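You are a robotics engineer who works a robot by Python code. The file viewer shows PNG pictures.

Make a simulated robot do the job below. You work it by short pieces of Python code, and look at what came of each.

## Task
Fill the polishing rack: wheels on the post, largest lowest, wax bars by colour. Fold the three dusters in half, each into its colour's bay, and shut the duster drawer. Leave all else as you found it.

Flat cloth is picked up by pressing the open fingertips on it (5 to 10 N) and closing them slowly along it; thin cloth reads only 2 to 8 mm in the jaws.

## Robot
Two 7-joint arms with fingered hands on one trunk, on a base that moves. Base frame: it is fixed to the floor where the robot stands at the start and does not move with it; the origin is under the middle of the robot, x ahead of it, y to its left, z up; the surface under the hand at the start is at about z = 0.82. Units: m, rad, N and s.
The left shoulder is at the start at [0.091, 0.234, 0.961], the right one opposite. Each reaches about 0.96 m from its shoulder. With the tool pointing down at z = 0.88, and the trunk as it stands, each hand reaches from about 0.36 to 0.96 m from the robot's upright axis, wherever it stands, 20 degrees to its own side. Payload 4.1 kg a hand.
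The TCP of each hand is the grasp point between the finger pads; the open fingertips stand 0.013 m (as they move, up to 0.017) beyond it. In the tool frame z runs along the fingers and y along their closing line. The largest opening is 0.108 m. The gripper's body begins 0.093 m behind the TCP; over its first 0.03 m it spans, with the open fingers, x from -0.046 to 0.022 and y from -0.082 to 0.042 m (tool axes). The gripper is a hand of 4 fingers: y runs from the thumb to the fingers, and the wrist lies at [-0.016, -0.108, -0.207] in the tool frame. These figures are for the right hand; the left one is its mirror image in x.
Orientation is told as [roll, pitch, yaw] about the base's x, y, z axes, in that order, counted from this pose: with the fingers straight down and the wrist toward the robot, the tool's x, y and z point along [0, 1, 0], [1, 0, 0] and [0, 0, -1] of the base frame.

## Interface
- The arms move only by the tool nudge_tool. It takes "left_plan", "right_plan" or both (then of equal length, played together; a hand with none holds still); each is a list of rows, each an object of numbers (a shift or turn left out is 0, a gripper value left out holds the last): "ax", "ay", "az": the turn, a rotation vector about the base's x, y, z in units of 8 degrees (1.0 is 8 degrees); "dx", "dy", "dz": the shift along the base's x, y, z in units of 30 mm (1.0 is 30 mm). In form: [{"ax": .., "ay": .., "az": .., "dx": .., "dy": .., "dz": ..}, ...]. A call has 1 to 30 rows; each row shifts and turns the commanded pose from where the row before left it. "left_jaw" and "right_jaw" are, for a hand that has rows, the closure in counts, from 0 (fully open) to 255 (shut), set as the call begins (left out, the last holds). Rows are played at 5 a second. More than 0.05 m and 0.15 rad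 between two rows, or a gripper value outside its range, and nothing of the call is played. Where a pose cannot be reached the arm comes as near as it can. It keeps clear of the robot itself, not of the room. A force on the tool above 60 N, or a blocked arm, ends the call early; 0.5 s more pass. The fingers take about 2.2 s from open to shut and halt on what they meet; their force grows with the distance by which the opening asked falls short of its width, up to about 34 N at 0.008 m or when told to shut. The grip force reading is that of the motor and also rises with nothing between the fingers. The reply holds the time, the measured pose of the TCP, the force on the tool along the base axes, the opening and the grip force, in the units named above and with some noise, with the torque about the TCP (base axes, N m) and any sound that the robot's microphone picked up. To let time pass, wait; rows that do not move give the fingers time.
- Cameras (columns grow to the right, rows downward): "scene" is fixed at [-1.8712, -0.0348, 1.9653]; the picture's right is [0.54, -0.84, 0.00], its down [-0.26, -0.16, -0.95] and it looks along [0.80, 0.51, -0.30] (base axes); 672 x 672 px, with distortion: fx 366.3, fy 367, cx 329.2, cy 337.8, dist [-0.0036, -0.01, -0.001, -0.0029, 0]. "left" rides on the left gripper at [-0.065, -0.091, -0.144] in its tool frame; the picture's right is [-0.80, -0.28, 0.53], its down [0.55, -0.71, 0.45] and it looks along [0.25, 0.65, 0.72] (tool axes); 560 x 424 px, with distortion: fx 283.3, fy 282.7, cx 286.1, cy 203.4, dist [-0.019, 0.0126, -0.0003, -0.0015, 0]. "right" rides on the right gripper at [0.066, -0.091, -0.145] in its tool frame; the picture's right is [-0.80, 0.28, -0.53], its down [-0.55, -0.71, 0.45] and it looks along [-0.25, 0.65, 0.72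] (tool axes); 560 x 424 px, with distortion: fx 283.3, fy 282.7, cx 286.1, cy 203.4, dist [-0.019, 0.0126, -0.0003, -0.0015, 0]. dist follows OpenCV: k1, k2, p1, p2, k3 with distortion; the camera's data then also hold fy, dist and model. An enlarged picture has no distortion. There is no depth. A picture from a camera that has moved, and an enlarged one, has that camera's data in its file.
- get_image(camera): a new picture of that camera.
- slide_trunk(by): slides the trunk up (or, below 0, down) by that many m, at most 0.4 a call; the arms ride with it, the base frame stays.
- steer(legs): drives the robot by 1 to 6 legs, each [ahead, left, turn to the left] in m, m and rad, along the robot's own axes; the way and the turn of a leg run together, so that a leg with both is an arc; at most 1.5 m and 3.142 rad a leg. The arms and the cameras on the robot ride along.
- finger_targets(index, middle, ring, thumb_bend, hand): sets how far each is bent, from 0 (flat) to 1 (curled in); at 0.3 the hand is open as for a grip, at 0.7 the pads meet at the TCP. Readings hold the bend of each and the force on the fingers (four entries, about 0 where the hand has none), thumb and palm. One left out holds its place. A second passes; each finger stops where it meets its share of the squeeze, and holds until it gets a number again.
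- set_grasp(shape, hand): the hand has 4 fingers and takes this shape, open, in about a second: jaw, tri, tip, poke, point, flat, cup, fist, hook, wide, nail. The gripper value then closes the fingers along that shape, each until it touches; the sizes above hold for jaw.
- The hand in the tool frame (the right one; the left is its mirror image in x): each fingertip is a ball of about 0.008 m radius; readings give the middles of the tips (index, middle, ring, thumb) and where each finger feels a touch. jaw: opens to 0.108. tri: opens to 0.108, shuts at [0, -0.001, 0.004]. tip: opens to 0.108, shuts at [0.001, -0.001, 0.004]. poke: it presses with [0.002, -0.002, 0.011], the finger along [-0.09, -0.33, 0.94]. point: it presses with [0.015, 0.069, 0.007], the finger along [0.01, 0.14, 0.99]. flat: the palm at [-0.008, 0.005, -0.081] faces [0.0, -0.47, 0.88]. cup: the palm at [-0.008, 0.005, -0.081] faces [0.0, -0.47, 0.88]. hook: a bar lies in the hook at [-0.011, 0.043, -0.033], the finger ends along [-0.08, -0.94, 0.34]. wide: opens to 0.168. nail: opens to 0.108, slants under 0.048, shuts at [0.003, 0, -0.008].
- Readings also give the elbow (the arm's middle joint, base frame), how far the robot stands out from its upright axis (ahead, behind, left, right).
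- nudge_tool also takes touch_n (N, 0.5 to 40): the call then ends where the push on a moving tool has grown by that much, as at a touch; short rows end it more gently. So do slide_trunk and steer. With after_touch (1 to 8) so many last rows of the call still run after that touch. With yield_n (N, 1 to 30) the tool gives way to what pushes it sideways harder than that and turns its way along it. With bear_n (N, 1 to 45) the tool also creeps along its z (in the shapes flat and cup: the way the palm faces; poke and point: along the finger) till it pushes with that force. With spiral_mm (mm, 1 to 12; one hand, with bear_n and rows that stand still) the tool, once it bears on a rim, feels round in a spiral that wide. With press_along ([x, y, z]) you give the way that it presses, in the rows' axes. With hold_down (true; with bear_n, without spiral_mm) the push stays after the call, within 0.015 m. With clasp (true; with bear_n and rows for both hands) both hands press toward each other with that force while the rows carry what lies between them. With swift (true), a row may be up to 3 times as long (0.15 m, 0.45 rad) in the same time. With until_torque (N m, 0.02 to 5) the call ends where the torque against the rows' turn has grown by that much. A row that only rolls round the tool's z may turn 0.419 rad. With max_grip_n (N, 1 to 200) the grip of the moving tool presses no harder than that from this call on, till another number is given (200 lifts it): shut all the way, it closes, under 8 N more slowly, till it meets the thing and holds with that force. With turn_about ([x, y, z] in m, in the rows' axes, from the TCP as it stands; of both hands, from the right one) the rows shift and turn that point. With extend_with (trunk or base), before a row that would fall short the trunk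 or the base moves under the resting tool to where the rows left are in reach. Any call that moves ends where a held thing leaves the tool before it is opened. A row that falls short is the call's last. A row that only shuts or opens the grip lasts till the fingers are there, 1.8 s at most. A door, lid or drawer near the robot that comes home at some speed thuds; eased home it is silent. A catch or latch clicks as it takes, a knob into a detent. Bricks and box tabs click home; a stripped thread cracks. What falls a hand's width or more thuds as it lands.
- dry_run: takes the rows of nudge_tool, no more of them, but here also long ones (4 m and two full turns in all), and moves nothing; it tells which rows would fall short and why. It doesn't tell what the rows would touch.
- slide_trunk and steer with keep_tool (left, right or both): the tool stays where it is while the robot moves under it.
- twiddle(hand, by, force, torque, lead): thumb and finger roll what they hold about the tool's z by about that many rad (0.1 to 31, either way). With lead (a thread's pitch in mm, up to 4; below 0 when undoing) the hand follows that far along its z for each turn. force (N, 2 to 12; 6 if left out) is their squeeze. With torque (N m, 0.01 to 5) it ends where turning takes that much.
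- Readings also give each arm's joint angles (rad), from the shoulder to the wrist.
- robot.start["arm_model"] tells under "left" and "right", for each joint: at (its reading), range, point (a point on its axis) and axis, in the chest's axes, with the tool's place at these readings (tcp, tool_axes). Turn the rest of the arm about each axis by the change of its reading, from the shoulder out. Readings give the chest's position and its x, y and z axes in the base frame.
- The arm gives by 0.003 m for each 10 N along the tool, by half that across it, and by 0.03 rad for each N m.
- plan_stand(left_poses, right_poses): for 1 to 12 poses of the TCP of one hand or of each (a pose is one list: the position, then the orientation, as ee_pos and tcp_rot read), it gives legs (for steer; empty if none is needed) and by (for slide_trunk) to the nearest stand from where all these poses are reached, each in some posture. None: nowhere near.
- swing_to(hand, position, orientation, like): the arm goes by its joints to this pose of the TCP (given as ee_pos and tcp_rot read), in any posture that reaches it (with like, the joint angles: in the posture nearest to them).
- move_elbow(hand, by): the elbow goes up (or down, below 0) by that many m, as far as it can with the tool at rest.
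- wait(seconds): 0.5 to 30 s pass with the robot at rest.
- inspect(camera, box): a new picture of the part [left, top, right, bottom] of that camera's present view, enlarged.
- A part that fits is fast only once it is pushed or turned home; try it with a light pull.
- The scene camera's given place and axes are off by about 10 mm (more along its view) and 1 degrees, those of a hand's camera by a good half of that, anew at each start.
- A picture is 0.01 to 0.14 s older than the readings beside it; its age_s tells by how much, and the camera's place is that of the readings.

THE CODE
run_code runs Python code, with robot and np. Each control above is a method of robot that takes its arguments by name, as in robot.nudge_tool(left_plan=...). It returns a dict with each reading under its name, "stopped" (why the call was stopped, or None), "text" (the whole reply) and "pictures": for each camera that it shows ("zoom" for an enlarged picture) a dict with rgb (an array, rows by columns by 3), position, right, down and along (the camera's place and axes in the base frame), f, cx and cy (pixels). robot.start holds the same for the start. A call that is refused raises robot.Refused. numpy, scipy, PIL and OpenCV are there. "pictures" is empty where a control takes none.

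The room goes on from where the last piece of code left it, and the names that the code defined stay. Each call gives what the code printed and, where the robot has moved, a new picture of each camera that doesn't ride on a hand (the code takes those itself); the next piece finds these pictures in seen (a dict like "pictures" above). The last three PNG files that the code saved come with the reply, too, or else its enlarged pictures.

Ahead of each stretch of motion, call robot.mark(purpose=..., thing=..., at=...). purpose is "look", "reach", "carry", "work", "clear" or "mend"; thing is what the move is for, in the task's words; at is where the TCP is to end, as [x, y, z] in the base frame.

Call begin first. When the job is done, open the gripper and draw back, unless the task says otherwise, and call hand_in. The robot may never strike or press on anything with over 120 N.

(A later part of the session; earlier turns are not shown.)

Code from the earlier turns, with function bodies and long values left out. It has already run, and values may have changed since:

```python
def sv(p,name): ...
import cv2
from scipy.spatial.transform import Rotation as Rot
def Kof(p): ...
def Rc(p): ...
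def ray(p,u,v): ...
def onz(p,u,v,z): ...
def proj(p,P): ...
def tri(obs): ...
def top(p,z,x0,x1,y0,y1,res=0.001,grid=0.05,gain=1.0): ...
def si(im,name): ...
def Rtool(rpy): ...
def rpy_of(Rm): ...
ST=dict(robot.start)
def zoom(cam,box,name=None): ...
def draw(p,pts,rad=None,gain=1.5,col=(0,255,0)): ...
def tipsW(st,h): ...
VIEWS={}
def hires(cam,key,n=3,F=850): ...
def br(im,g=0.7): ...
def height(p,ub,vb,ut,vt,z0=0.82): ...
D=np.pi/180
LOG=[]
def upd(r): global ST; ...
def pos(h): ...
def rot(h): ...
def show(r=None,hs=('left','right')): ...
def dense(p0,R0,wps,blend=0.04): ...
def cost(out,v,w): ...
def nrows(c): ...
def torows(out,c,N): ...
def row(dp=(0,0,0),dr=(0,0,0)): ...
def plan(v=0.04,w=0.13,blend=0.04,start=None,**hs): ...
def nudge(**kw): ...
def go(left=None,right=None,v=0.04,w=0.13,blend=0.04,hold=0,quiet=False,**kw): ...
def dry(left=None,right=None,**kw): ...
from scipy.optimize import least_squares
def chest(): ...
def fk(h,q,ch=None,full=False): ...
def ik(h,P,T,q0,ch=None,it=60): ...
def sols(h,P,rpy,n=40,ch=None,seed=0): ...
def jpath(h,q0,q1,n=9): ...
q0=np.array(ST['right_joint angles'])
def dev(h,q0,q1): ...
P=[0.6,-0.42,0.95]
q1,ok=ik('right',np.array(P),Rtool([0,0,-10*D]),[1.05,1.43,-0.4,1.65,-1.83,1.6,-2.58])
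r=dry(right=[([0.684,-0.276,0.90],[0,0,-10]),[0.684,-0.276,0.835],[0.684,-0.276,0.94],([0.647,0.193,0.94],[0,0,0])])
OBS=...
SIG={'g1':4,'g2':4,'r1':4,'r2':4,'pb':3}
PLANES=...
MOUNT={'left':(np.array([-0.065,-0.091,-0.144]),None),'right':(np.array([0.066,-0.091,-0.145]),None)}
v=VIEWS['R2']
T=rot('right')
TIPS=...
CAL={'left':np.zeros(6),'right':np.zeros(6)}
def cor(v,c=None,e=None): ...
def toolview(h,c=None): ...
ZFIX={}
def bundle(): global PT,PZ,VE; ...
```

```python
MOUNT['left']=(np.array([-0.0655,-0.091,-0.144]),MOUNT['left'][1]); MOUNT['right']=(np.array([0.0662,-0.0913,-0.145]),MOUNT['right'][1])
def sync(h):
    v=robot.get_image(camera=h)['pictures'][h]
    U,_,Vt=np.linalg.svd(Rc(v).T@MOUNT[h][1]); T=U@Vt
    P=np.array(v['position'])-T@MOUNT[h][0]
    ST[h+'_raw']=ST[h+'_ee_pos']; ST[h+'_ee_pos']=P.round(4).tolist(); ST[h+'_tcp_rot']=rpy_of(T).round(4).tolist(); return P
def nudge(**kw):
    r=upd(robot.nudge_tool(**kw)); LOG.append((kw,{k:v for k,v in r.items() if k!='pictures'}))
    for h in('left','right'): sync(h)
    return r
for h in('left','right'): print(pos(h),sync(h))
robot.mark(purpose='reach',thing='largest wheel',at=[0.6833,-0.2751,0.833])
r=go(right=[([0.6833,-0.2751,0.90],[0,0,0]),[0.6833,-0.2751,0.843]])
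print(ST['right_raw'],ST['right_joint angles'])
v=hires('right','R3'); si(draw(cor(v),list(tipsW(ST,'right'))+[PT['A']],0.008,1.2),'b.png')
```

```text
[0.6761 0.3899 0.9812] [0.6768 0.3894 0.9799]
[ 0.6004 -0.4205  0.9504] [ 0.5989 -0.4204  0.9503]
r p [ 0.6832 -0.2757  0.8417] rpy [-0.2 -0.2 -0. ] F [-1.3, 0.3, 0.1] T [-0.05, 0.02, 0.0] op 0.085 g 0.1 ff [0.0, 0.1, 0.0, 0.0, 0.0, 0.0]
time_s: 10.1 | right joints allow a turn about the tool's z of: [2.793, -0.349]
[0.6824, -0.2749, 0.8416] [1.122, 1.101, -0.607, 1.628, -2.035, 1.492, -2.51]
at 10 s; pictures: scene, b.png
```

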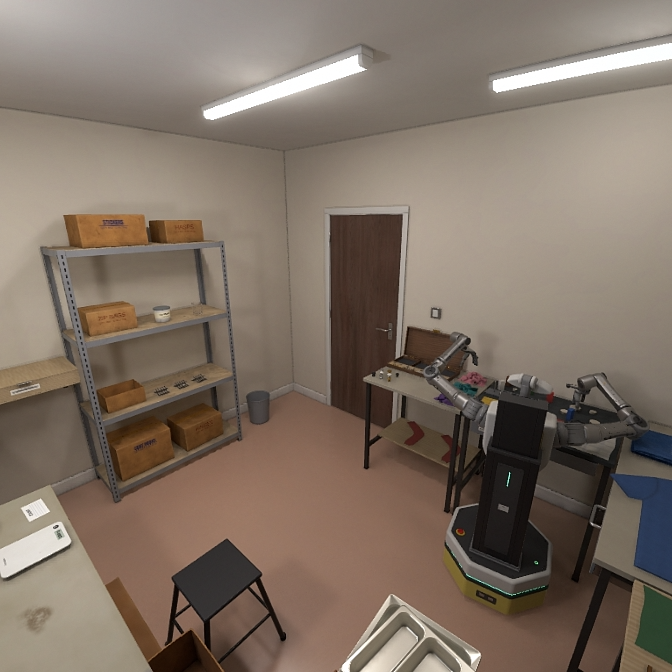

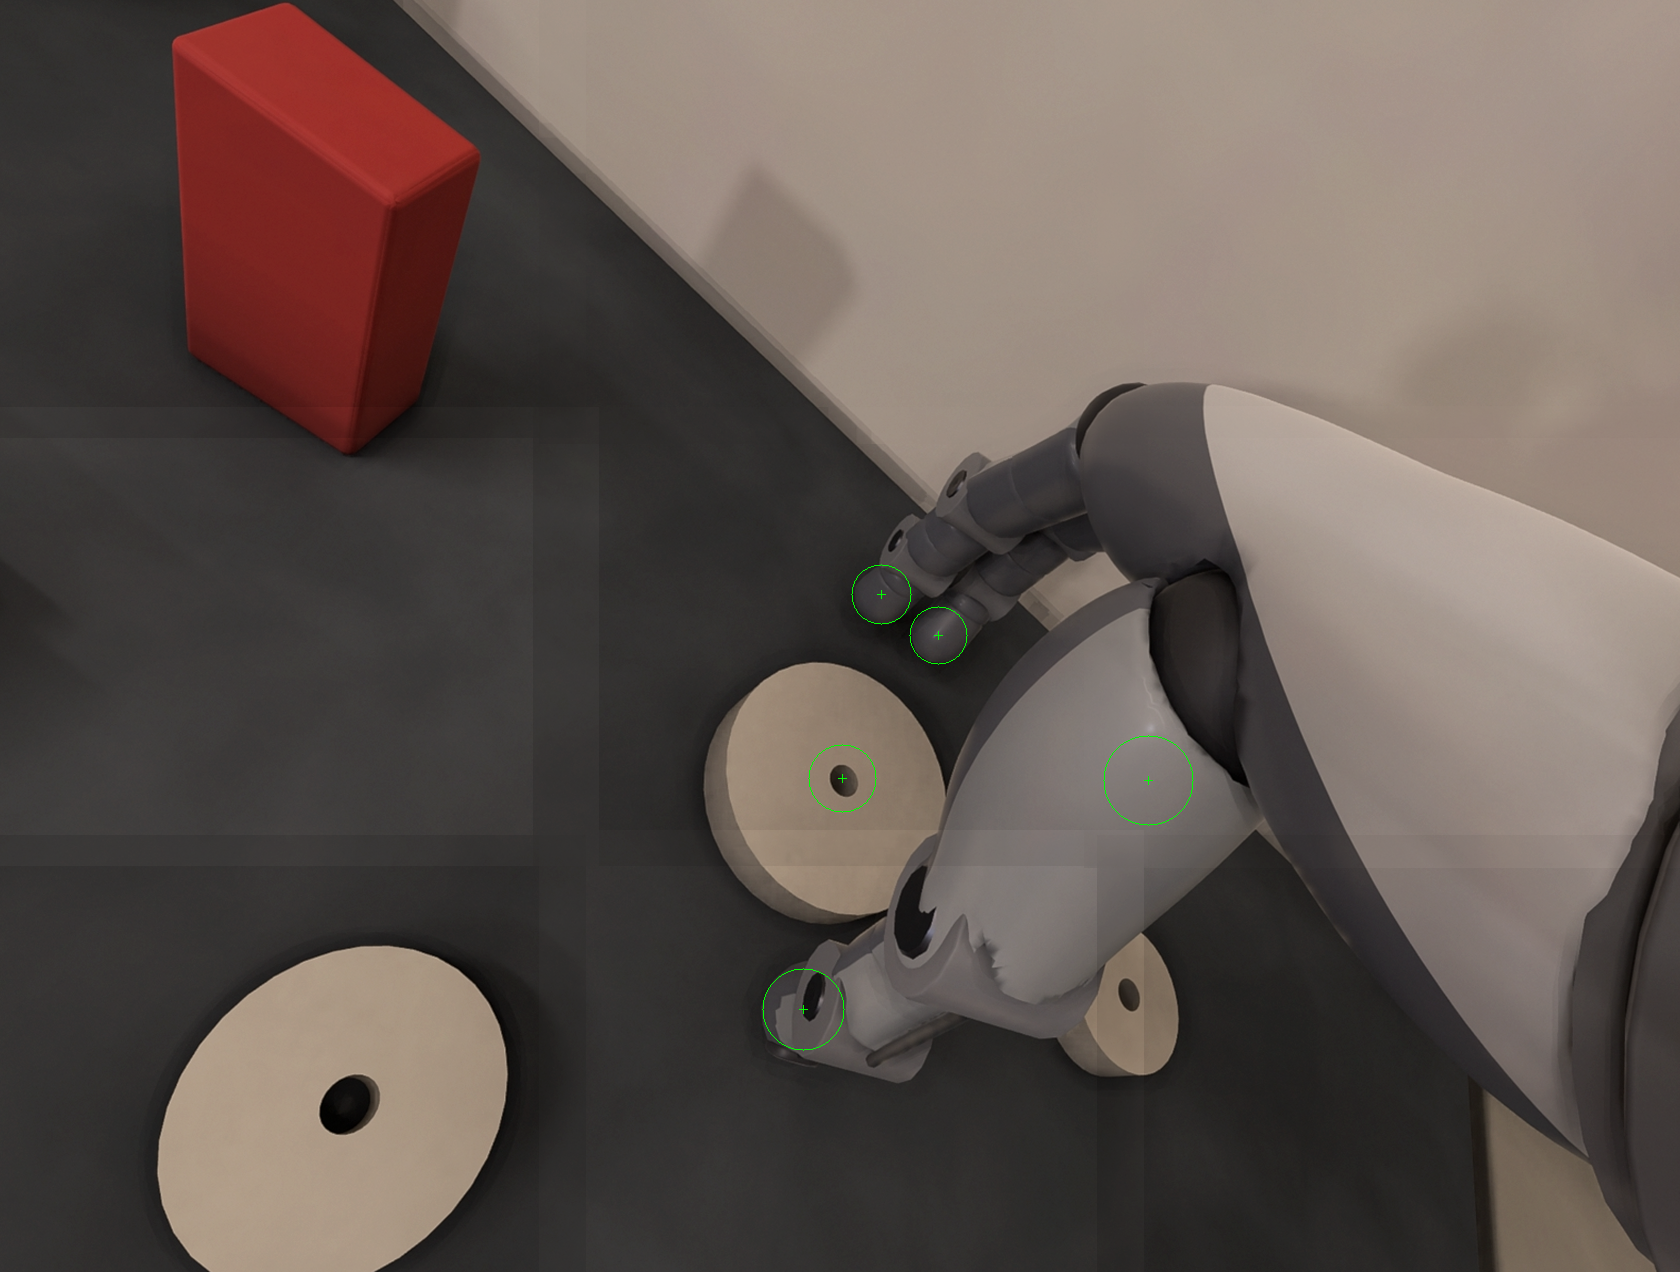

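```python
for n,uv in dict(A=(844,780),B=(1129,994),D=(349,1104),r1=(190,352),r2=(349,455)).items(): OBS[n]['R3']=uv
r=nudge(right_plan=[row([0,0.0004,-0.004])]+[row([0,0,-0.003])]*4,touch_n=2.5); show(r,['right'])
```

```text
STOPPED stopped in row 5 (right hand): the force on the tool changed by as much as was asked; the commanded pose now lies on the row's line, as far along as the tool got
r p [ 0.684  -0.2752  0.8333] rpy [-0.2 -0.3 -0. ] F [-0.5, -0.1, 0.7] T [0.0, -0.04, 0.01] op 0.0853 g 0.2 ff [0.1, 0.8, 0.1, 0.1, 0.1, 0.1]
time_s: 11.6 | right joints allow a turn about the tool's z of: [2.793, -0.349] | stopped in row 5 (right hand): the force on the tool changed by as much as was asked; the commanded pose now lies on the row's line, as far along as the tool got
at 12 s; pictures: scene
```

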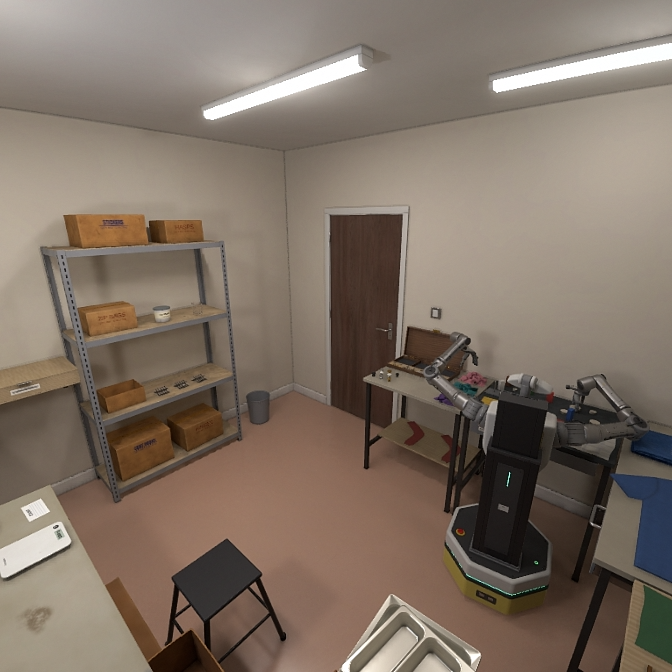

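```python
r=nudge(right_plan=[row()],right_jaw=255,max_grip_n=10); show(r,['right']); print(ST['right_fingertips'])
v=hires('right','R4'); si(draw(cor(v),list(tipsW(ST,'right'))+[PT['A']],0.008,1.2)[500:1150,550:1250],'b.png')
```

```text
r p [ 0.6838 -0.275   0.8333] rpy [-0.2 -0.3 -0. ] F [0.0, -0.4, 0.8] T [0.01, -0.04, -0.06] op 0.0535 g 9.9 ff [2.9, 1.9, 0.0, 0.0, 4.1, 0.0]
time_s: 13.5 | right joints allow a turn about the tool's z of: [2.793, -0.349]
[[0.0099, 0.034, 0.0035], [-0.0101, 0.035, 0.0041], [-0.0271, -0.0086, -0.061], [-0.0036, -0.0354, 0.0023]]
at 14 s; pictures: scene, b.png
```

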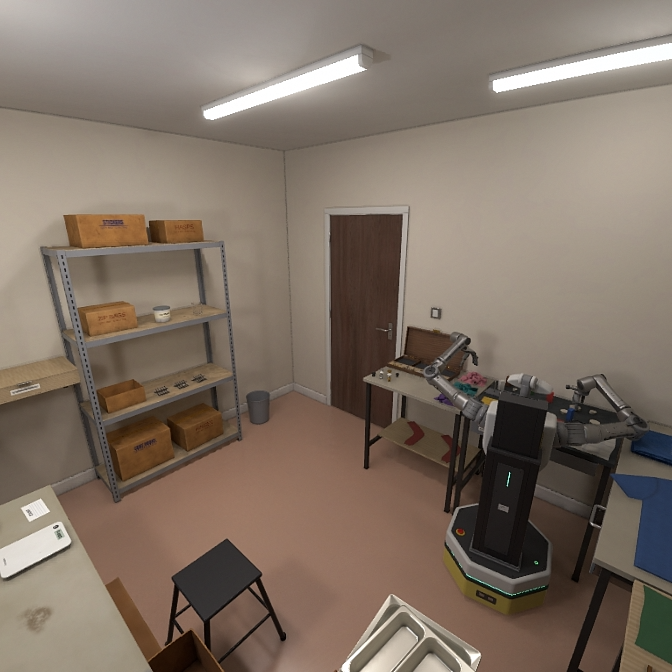

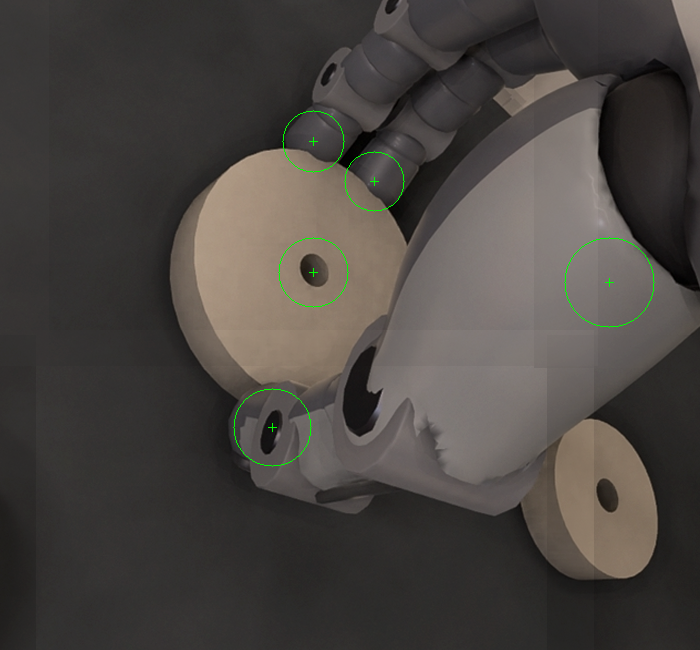

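```python
B,Tp=height(cor(VIEWS['L1']),1371,449,1346,302,0.8345); print(B,Tp)
robot.mark(purpose='carry',thing='largest wheel',at=[0.649,0.198,0.848])
r=go(right=[[0.684,-0.275,0.935],[0.65,0.14,0.935]],blend=0.05); print(ST['right_joint angles'])
v=hires('left','L5'); si(br(v['rgb']),'a.png')
v=hires('right','R5'); si(br(v['rgb']),'b.png')
```

```text
[0.6495 0.1976 0.8345] [0.6493 0.1975 0.9102]
r p [0.6511 0.1414 0.935 ] rpy [-0.1 -0.2 -0. ] F [0.6, -0.5, -0.5] T [0.02, 0.03, -0.01] op 0.0515 g 10.1 ff [5.2, 3.5, 0.0, 0.0, 8.9, 0.1]
time_s: 17.8 | right joints allow a turn about the tool's z of: [1.047, -0.873]
[1.724, 0.293, -0.829, 1.197, -2.225, 1.766, -2.077]
at 18 s; pictures: scene, a.png, b.png
```

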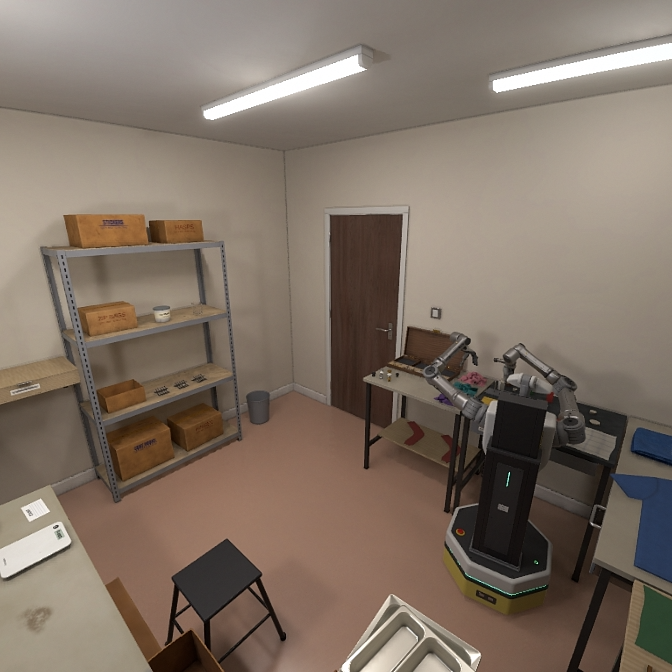

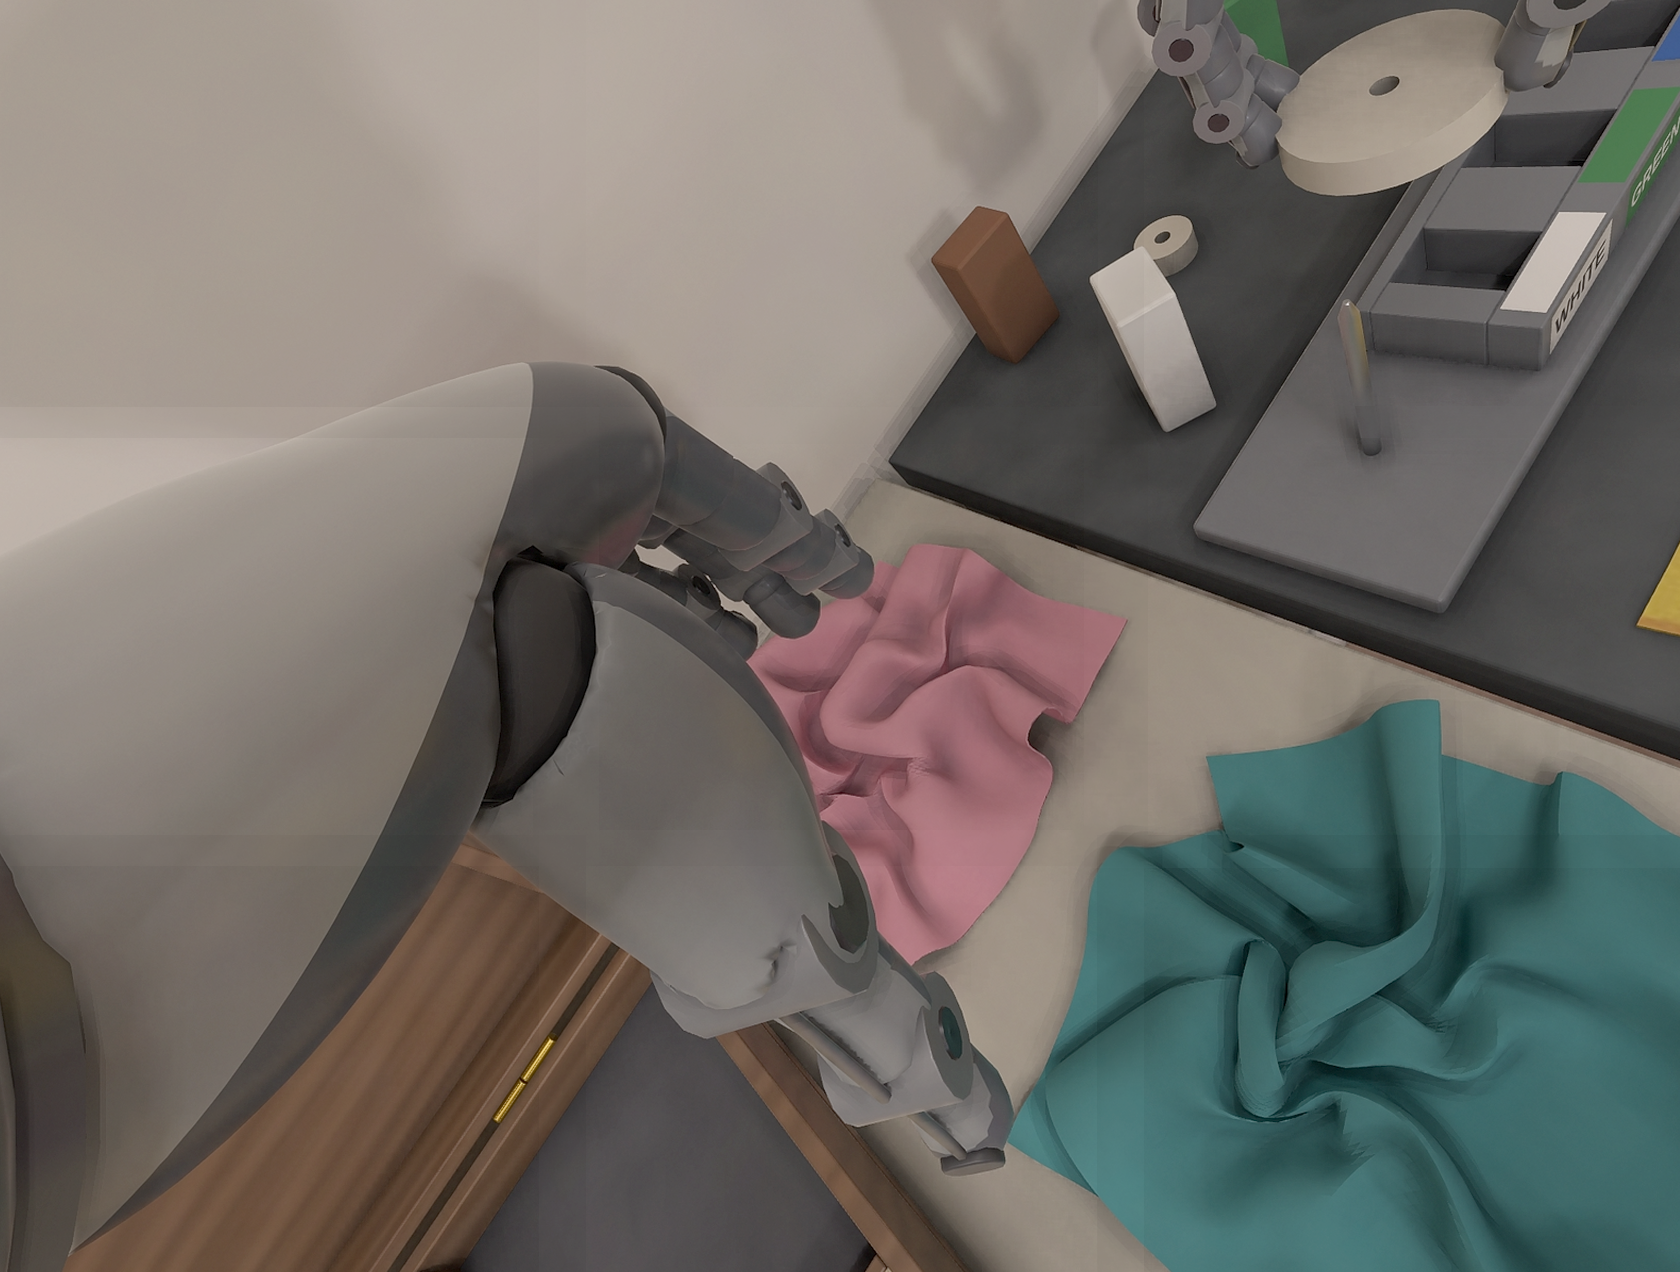

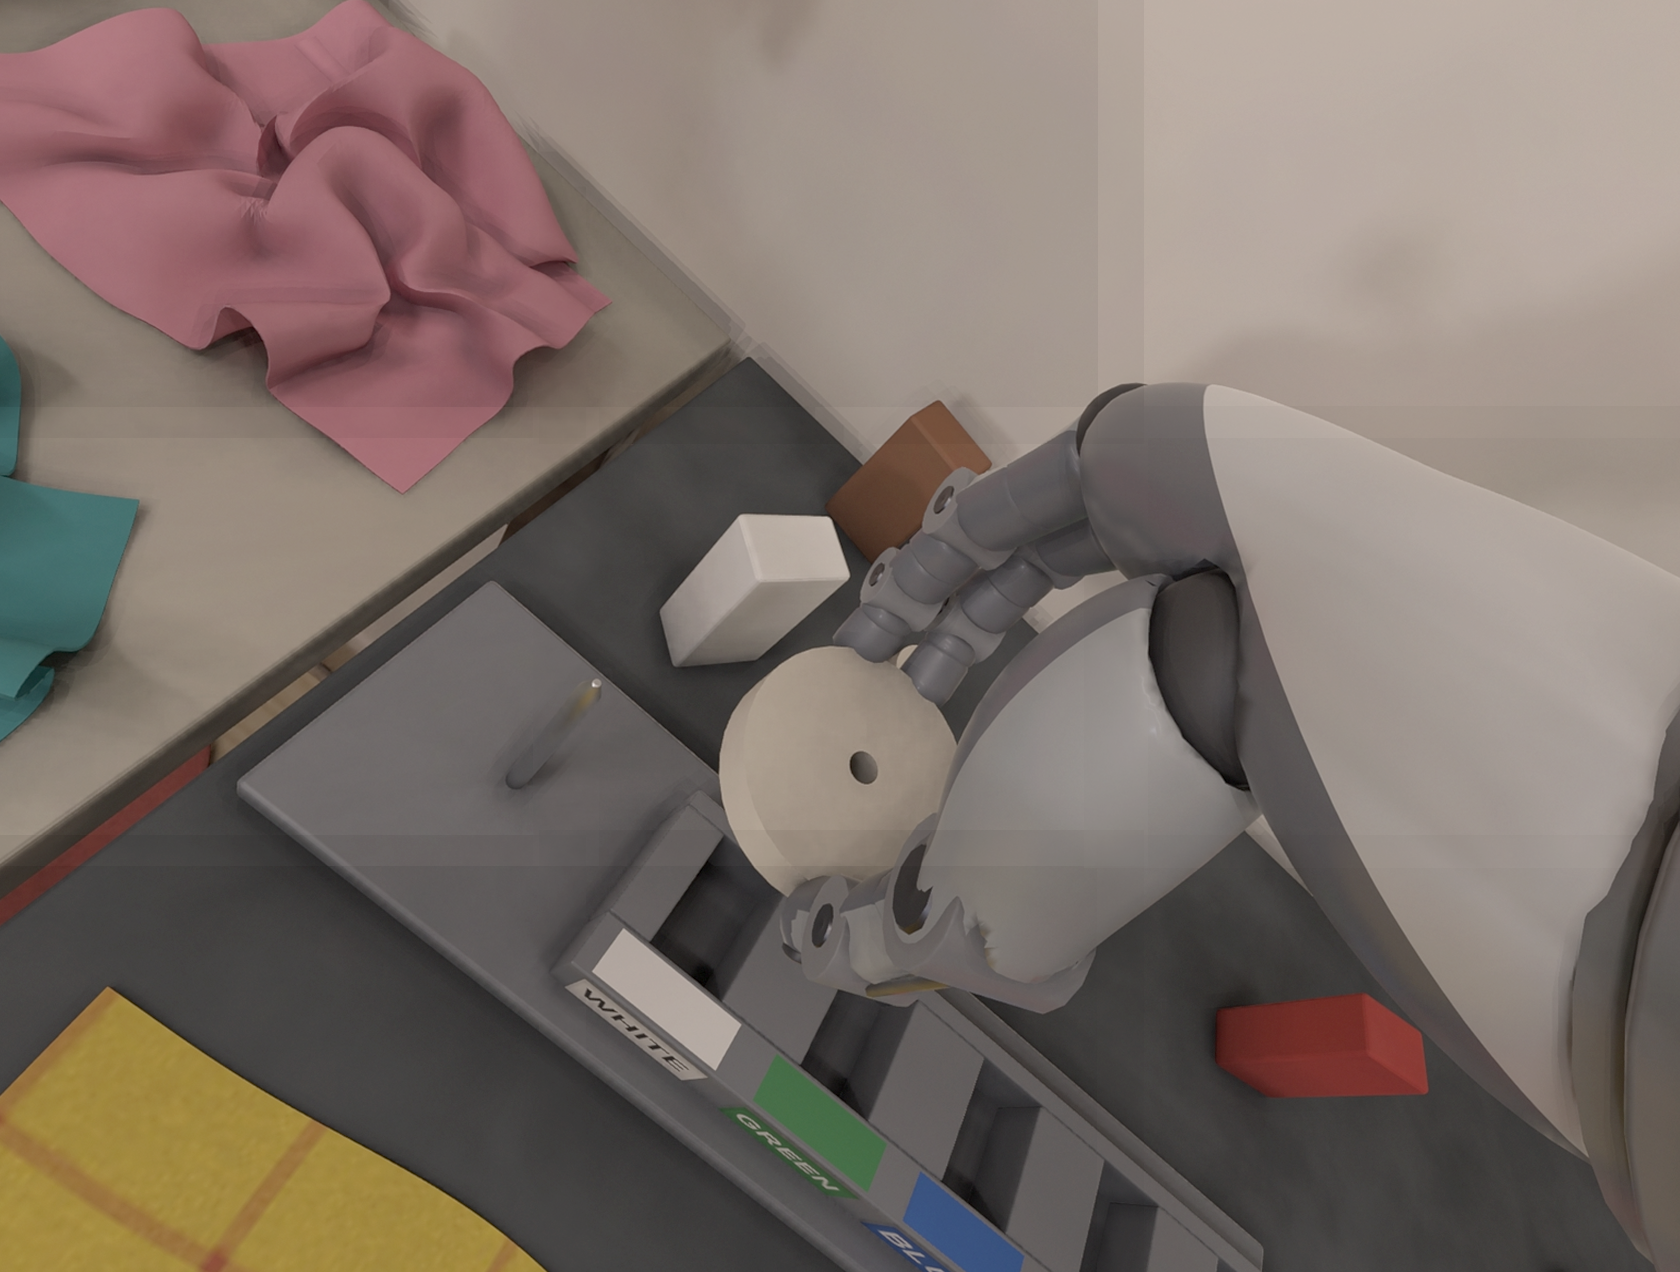

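```python
for n,uv in dict(wbl=(624,928),wbr=(742,1025),wfr=(718,1070),wfl=(592,973),gbl=(775,1055),gbr=(887,1146),gfl=(754,1099),yfl=(109,987),pw1=(725,836),pb=(516,779)).items(): OBS[n]['R5']=uv
for n,uv in dict(wbl=(1502,308),wbr=(1561,212),wfr=(1606,213),wfl=(1542,313),gbl=(1579,181),gbr=(1634,88),yfl=(1637,626),E=(1163,237)).items(): OBS[n]['L5']=uv
OBS['tip']={'L1':(1346,304),'L5':(1347,302),'R5':(597,683)}
OBS['hA']={'L5':(1384,85),'R5':(864,767)}
OBS['pink']={'L1':(1127,622),'L5':(1128,620),'R5':(402,493)}
OBS['teal']={'L1':(1206,758),'L5':(1207,756),'R5':(139,499)}
OBS['tbl']={'L1':(889,462),'R5':(749,357)}; SIG['tbl']=3
OBS['w1']={'L1':(1166,433),'R5':(660,611)}; OBS['w2']={'L1':(1216,406),'R5':(674,666),'L0':(850,620)}; SIG['w1']=SIG['w2']=4
PLANES['tab']+=['w1','w2']; ZFIX['tab']=(0.8215,0.001)
bundle()
for n in ['tip','pb','hA','E','C','D','B','yfl','wbl','tbl']: print(n,PT[n])
print(pos('right'),rot('right').T@(PT['hA']-pos('right')))
```

```text
L0 rms 0.85 [] [-0.0623 -0.0477  0.0266  0.6937 -0.1785 -0.5265]
L1 rms 0.93 [] [-0.0133  0.0355 -0.288  -0.8524 -0.046   0.5901]
L5 rms 0.61 [] [ 0.1399  0.1018  0.2747 -0.0452  0.8812 -0.3453]
R0 rms 0.98 [] [-0.0511 -0.089   0.0054  0.3647 -0.1888  0.1425]
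R1 rms 0.83 [] [-0.0774 -0.0376  0.2474  0.0697  0.2248 -0.0565]
R2 rms 0.25 [] [ 0.0616  0.1317 -0.0515 -0.4315  0.1352 -0.1608]
R3 rms 0.27 [] [ 0.0791  0.1373 -0.1421 -0.6612 -0.0093  0.0531]
R5 rms 1.03 [('wfl', [0.8, -4.3])] [-0.0749 -0.2382 -0.0185  1.1271 -0.4751  0.2793]
tip right [ 0.3 -3.1]
tip right [-1.3  0.4]
tip left [ 2.7 -1.5]
tip left [-1.2 -1.6]
cal {'left': array([-5.9, -1.2, -1.8,  0.4,  7.6, -5.8]), 'right': array([  0.1,  -0.9, -11.6,   9.8,  -2.5,   6.5])} sd [1.1 1.  1.4 3.1 3.4 2.1 0.9 0.8 1.3 2.8 3.  2.2]
{'wheel': np.float64(0.8332400619474362), 'lab': np.float64(0.8551071656238736), 'tab': np.float64(0.821200113164479)}
tip [0.6484 0.1991 0.9095]
pb [0.6489 0.1988 0.8343]
hA [0.6513 0.141  0.9353]
E [0.7707 0.0818 0.8332]
C [ 0.5327 -0.3709  0.8333]
D [ 0.5923 -0.2184  0.8332]
B [ 0.6745 -0.37    0.8332]
yfl [0.5674 0.2485 0.8231]
wbl [0.6198 0.1554 0.8556]
tbl [0.8833 0.2147 0.8219]
[0.6511 0.1414 0.935 ] [-0.0004  0.0002 -0.0003]
at 18 s; pictures: none, as the robot has not moved
```

```python
print(PT['w1'],PT['w2'])
for a,b in [((1119,324),(741,514)),((1174,297),(758,583)),((1143,248),(849,579)),((1090,277),(832,515))]:
    print(tri([(cor(VIEWS['L1']),*a),(cor(VIEWS['R5']),*b)]))
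r=dry(right=[([0.6485,0.199,0.927],[0,0,20]),[0.6485,0.199,0.846]])
```

```text
[0.7345 0.1875 0.8212] [0.7175 0.1728 0.8213]
(array([0.731 , 0.1892, 0.8947]), [0.0002, 0.0002])
(array([0.716 , 0.1737, 0.8905]), [0.0004, 0.0004])
(array([0.7378, 0.1481, 0.8915]), [0.0001, 0.0001])
(array([0.7544, 0.1632, 0.894 ]), [0.0002, 0.0002])
6 every row is in reach
right fingertips at the last pose, as now bent (base frame): [[0.676, 0.219, 0.842], [0.684, 0.201, 0.842], [0.654, 0.172, 0.917], [0.617, 0.184, 0.843]]
at 18 s; pictures: scene
```

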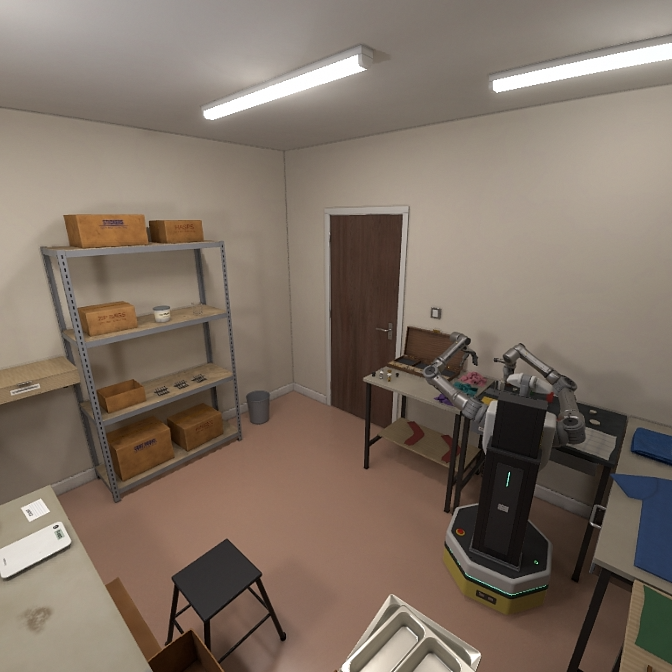

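```python
POST=np.array([0.6485,0.1990])
def over_post(hole_t,yaw=20,z=0.927):
    T=Rtool([0,0,yaw*D]); o=T@np.array(hole_t); return np.r_[POST-o[:2],z]
hole=[-0.0004,0.0002,0]
tg=over_post(hole)
r=go(right=[(tg,[0,0,20])],hold=1)
p=zoom('left',[400,20,520,110],'a.png')
e=tg-pos('right'); print('err',e)
```

```text
r p [0.6491 0.1994 0.9274] rpy [-0.2  0.2 19.8] F [0.5, 0.3, -0.8] T [-0.02, -0.01, -0.02] op 0.0515 g 10.0 ff [5.1, 3.5, 0.0, 0.1, 8.8, 0.1]
time_s: 19.5 | right joints allow a turn about the tool's z of: [1.047, -0.524]
err [-0.0009 -0.0001 -0.0004]
at 19 s; pictures: scene, a.png
```

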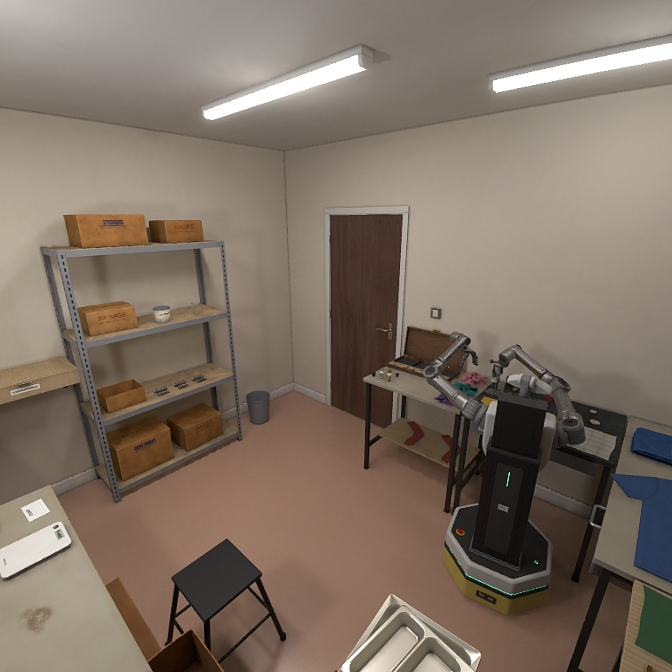

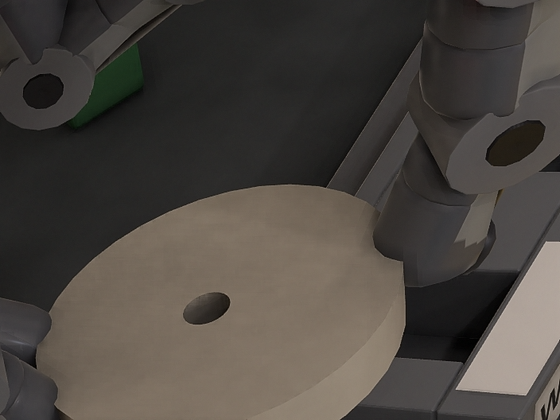

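```python
p['cam']='left'; print(onz(cor(p),206,308,0.9277))
rows=[row([-0.0007,-0.0002,-0.003])]+[row([0,0,-0.005])]*17
r=nudge(right_plan=rows,touch_n=4); show(r,['right'])
p=zoom('left',[380,40,540,180],'a.png')
p=zoom('right',[190,170,390,340],'b.png')
```

```text
[0.6485 0.199  0.9277]
STOPPED stopped in row 18 (right hand): the force on the tool changed by as much as was asked; the commanded pose now lies on the row's line, as far along as the tool got
r p [0.6475 0.198  0.8447] rpy [-0.3  0.1 19.8] F [0.3, 0.5, 1.2] T [0.02, -0.06, 0.01] op 0.0513 g 9.9 ff [5.7, 5.3, 0.0, 0.1, 9.2, 0.0]
time_s: 23.7 | right joints allow a turn about the tool's z of: [1.222, -0.524] | stopped in row 18 (right hand): the force on the tool changed by as much as was asked; the commanded pose now lies on the row's line, as far along as the tool got
at 24 s; pictures: scene, a.png, b.png
```

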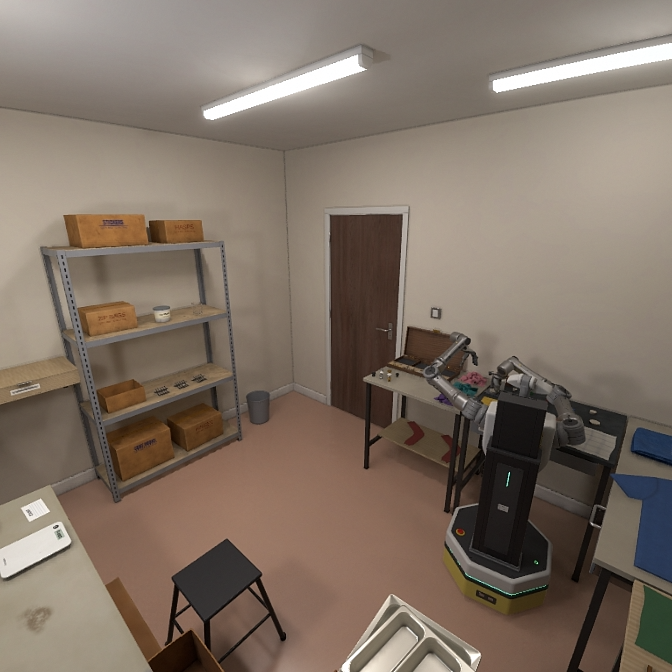

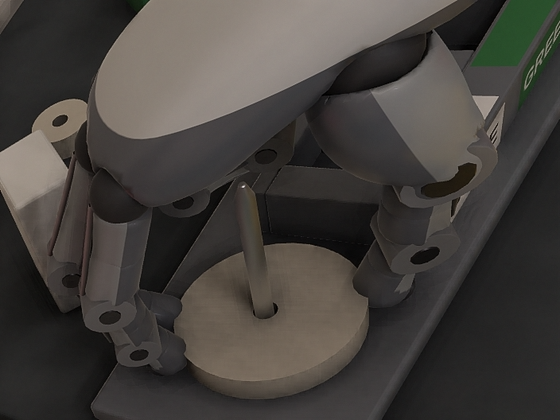

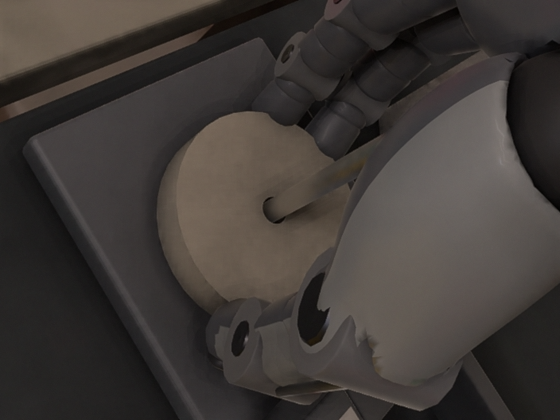

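```python
def jaw(op): return int(np.clip(round((0.1075-op)/0.00044),0,255))
def find_hole(cam,P,name=None,half=24):
    full=robot.get_image(camera=cam)['pictures'][cam]; full['cam']=cam
    u,v=proj(cor(full),P)[0]
    p=zoom(cam,[u-2*half,v-1.5*half,u+2*half,v+1.5*half]); p['cam']=cam; p=cor(p)
    g=cv2.GaussianBlur(np.asarray(p['rgb'])[...,0].astype('float32'),(0,0),1.0)
    u,v=proj(p,P)[0]; d=(np.array(P)-p['position'])@p['along']; rr=p['f']*0.0037/d
    yy,xx=np.mgrid[:g.shape[0],:g.shape[1]]; dist=np.hypot(xx-u,yy-v)
    ref=np.percentile(g[(dist>1.5*rr)&(dist<2.2*rr)],60)
    m=((g<0.86*ref)&(dist<2.2*rr)).astype('uint8'); n,lab,st,ce=cv2.connectedComponentsWithStats(m)
    k=min(range(1,n),key=lambda i:np.hypot(*(ce[i]-[u,v]))+(1e3 if st[i,4]<rr*rr*0.6 else 0))
    c=max(cv2.findContours((lab==k).astype('uint8'),cv2.RETR_EXTERNAL,cv2.CHAIN_APPROX_NONE)[0],key=len)
    el=cv2.fitEllipse(c); im=br(p['rgb']).copy(); cv2.ellipse(im,el,(0,255,0),1)
    if name: si(im,name)
    return onz(p,*el[0],P[2]),np.array(el[1])/p['f']*d
def fetch_wheel(n,thing,dia,op_rel,yaw=0,via=()):
    robot.mark(purpose='clear',thing='wheel on the post',at=[*POST,0.935])
    r=nudge(right_plan=[row()],right_jaw=jaw(op_rel)); show(None,['right'])
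    W=PT[n]; p=pos('right')
    robot.mark(purpose='reach',thing=thing,at=[W[0],W[1],0.8333])
    return go(right=[[p[0],p[1],0.945],*via,([W[0],W[1],0.94],[0,0,yaw]),[W[0],W[1],0.836]],blend=0.03)
W=PT['C']
r=dry(right=[[*POST,0.945],([W[0],W[1],0.94],[0,0,0]),[W[0],W[1],0.834],[W[0],W[1],0.94],([*POST,0.93],[0,0,20])])
if 'every row' in r['text']:
    r=fetch_wheel('C','second largest wheel',0.054,0.074); print(ST['right_joint angles'])
    print(find_hole('right',PT['C'],'a.png'))
    p=zoom('left',[380,60,540,180],'b.png')
```

```text
37 every row is in reach
right fingertips at the last pose, as now bent (base frame): [[0.677, 0.219, 0.926], [0.684, 0.202, 0.926], [0.654, 0.172, 1.001], [0.617, 0.185, 0.927]]
r p [0.6478 0.198  0.8445] rpy [-0.3  0.2 19.8] F [1.7, 0.5, 1.1] T [-0.03, -0.01, 0.01] op 0.0793 g 0.1 ff [0.1, 1.6, 0.0, 0.0, 0.1, 0.0]
r p [ 0.5328 -0.3701  0.8371] rpy [0.4 0.1 0.2] F [1.0, 1.4, -0.9] T [-0.02, -0.03, 0.0] op 0.0766 g 0.1 ff [0.0, 0.0, 0.0, 0.0, 0.1, 0.0]
time_s: 30.8 | right joints allow a turn about the tool's z of: [5.76, -0.349]
[0.723, 1.618, -0.403, 2.0, -1.726, 1.253, -2.487]
(array([ 0.5323, -0.37  ,  0.8333]), array([0.0063, 0.0079]))
at 31 s; pictures: scene, a.png, b.png
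```

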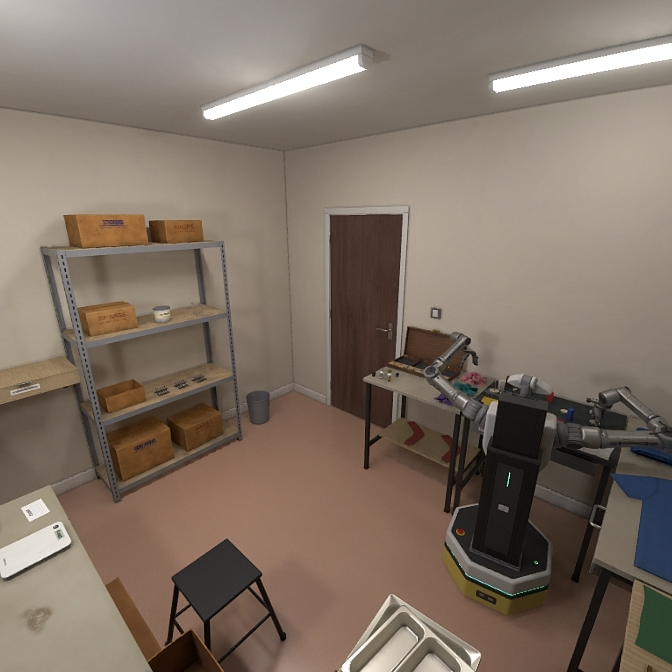

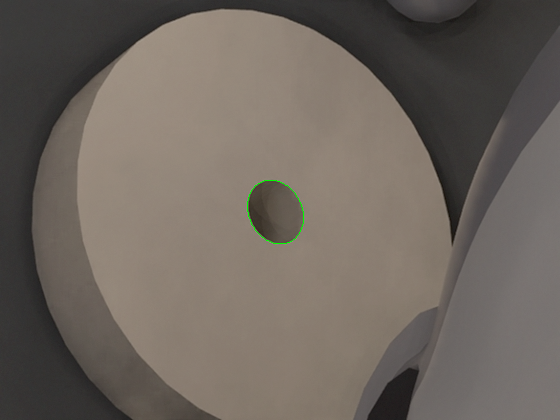

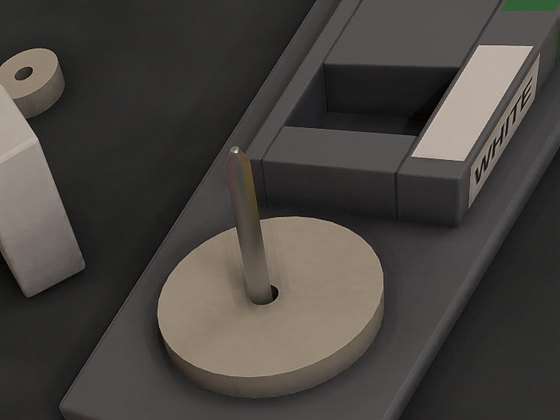

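```python
def grip_wheel(n):
    W=PT[n]; e=np.r_[W[:2],0.8335]-pos('right')
    r=nudge(right_plan=[row(e)]); show(None,['right'])
    r=nudge(right_plan=[row()],right_jaw=255,max_grip_n=10); show(None,['right'])
def carry_wheel(thing,k,hole,via=()):
    robot.mark(purpose='carry',thing=thing,at=[*POST,0.8447+0.012*k])
    p=pos('right'); tg=over_post(hole)
    wps=[[p[0],p[1],0.94],*via,([tg[0],tg[1]-0.02,0.937],[0,0,20]),tg]
    d=robot.dry_run(**plan(right=wps,v=0.06))
    if 'every row' not in d['text']: print(d['text']); return
    r=go(right=wps,blend=0.04,hold=1); print(ST['right_joint angles'])
    H=pos('right')+rot('right')@hole
    hl=find_hole('left',H,'a.png'); print('left sees',hl,'pred',H)
    hr=find_hole('right',H,'b.png'); print('right sees',hr)
    return hl[0],hr[0]
grip_wheel('C')
H,sz=find_hole('right',PT['C'],'c.png'); hole=rot('right').T@(H-pos('right')); print(H,sz,hole)
if ST['right_grasp_force']>5 and 0.04<ST['right_opening']<0.055: hh=carry_wheel('second largest wheel',1,hole)
```

```text
r p [ 0.5325 -0.3705  0.8332] rpy [0.5 0.1 0.2] F [-0.4, -0.1, 1.9] T [-0.02, 0.0, -0.02] op 0.0766 g 0.0 ff [0.0, 1.0, 0.0, 0.0, 0.1, 0.1]
r p [ 0.5326 -0.3704  0.8331] rpy [0.5 0.1 0.3] F [-0.8, 0.4, 0.2] T [0.02, 0.01, -0.02] op 0.0439 g 10.1 ff [5.6, 3.9, 0.0, 0.0, 9.9, 0.1]
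[ 0.5304 -0.3699  0.8333] [0.0063 0.008 ] [ 0.0005 -0.0022 -0.0002]
r p [0.6492 0.1985 0.9251] rpy [-0.3 -0.1 20. ] F [-0.1, 0.5, 1.2] T [-0.02, -0.01, 0.02] op 0.0426 g 10.2 ff [5.3, 3.9, 0.0, 0.0, 9.5, 0.0]
time_s: 38.7 | right joints allow a turn about the tool's z of: [1.047, -0.524]
[1.754, 0.243, -0.871, 1.082, -2.093, 1.532, -2.37]
left sees (array([0.6473, 0.1963, 0.9253]), array([0.0055, 0.0094])) pred [0.6469 0.1982 0.9253]
right sees (array([0.6469, 0.1983, 0.9253]), array([0.0062, 0.0079]))
at 39 s; pictures: scene, c.png, a.png, b.png
```

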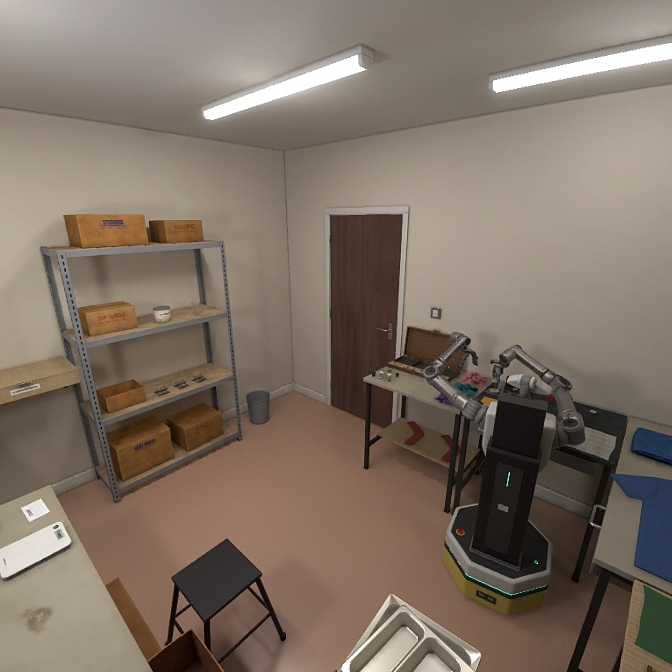

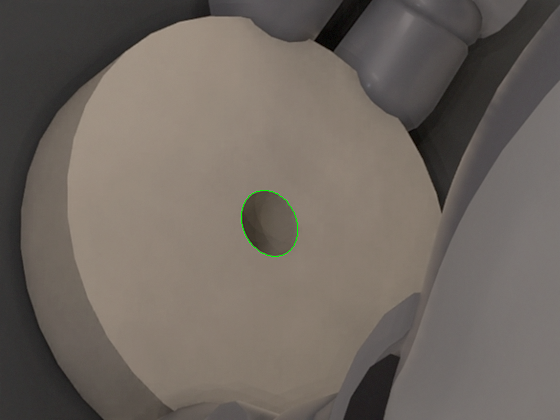

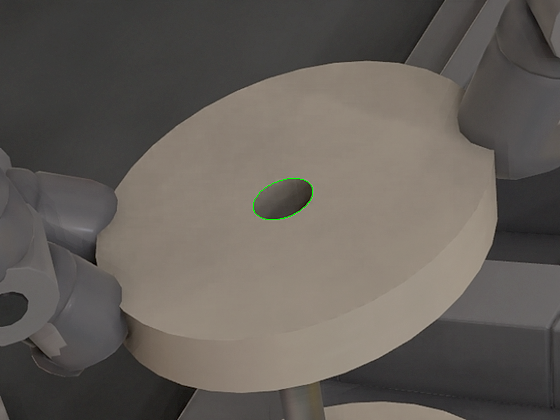

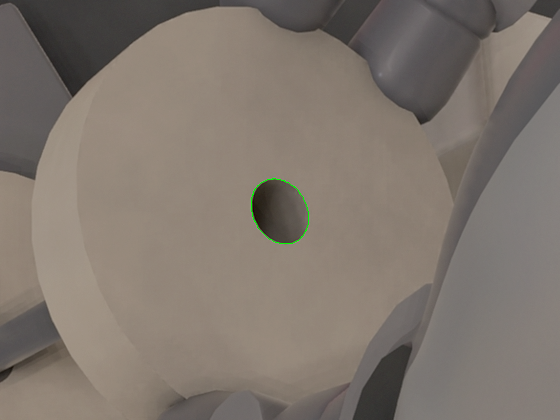

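```python
def lower_wheel(hl,hr,k):
    H=np.array(hr)*0.7+np.array(hl)*0.3
    e=POST-H[:2]; z1=0.8447+0.012*k-0.006; n=int(np.ceil((pos('right')[2]-0.002-z1)/0.005))
    rows=[row([e[0],e[1],-0.002])]+[row([0.00004,0.00006,-0.005])]*n
    r=nudge(right_plan=rows,touch_n=4); show(r,['right'])
    zoom('left',[380,40,540,180],'a.png')
    return pos('right')[2]-(0.8447+0.012*k)
print(lower_wheel(*hh,1))
```

```text
STOPPED stopped in row 16 (right hand): the force on the tool changed by as much as was asked; the commanded pose now lies on the row's line, as far along as the tool got
r p [0.6521 0.2005 0.856 ] rpy [-0.3 -0.1 19.9] F [1.1, -2.1, 0.4] T [0.02, -0.04, 0.02] op 0.0427 g 10.2 ff [5.3, 4.3, 0.1, 0.1, 10.0, 0.0]
time_s: 42.5 | right joints allow a turn about the tool's z of: [1.222, -0.524] | stopped in row 16 (right hand): the force on the tool changed by as much as was asked; the commanded pose now lies on the row's line, as far along as the tool got
-0.0007000000000000339
at 43 s; pictures: scene, a.png
```

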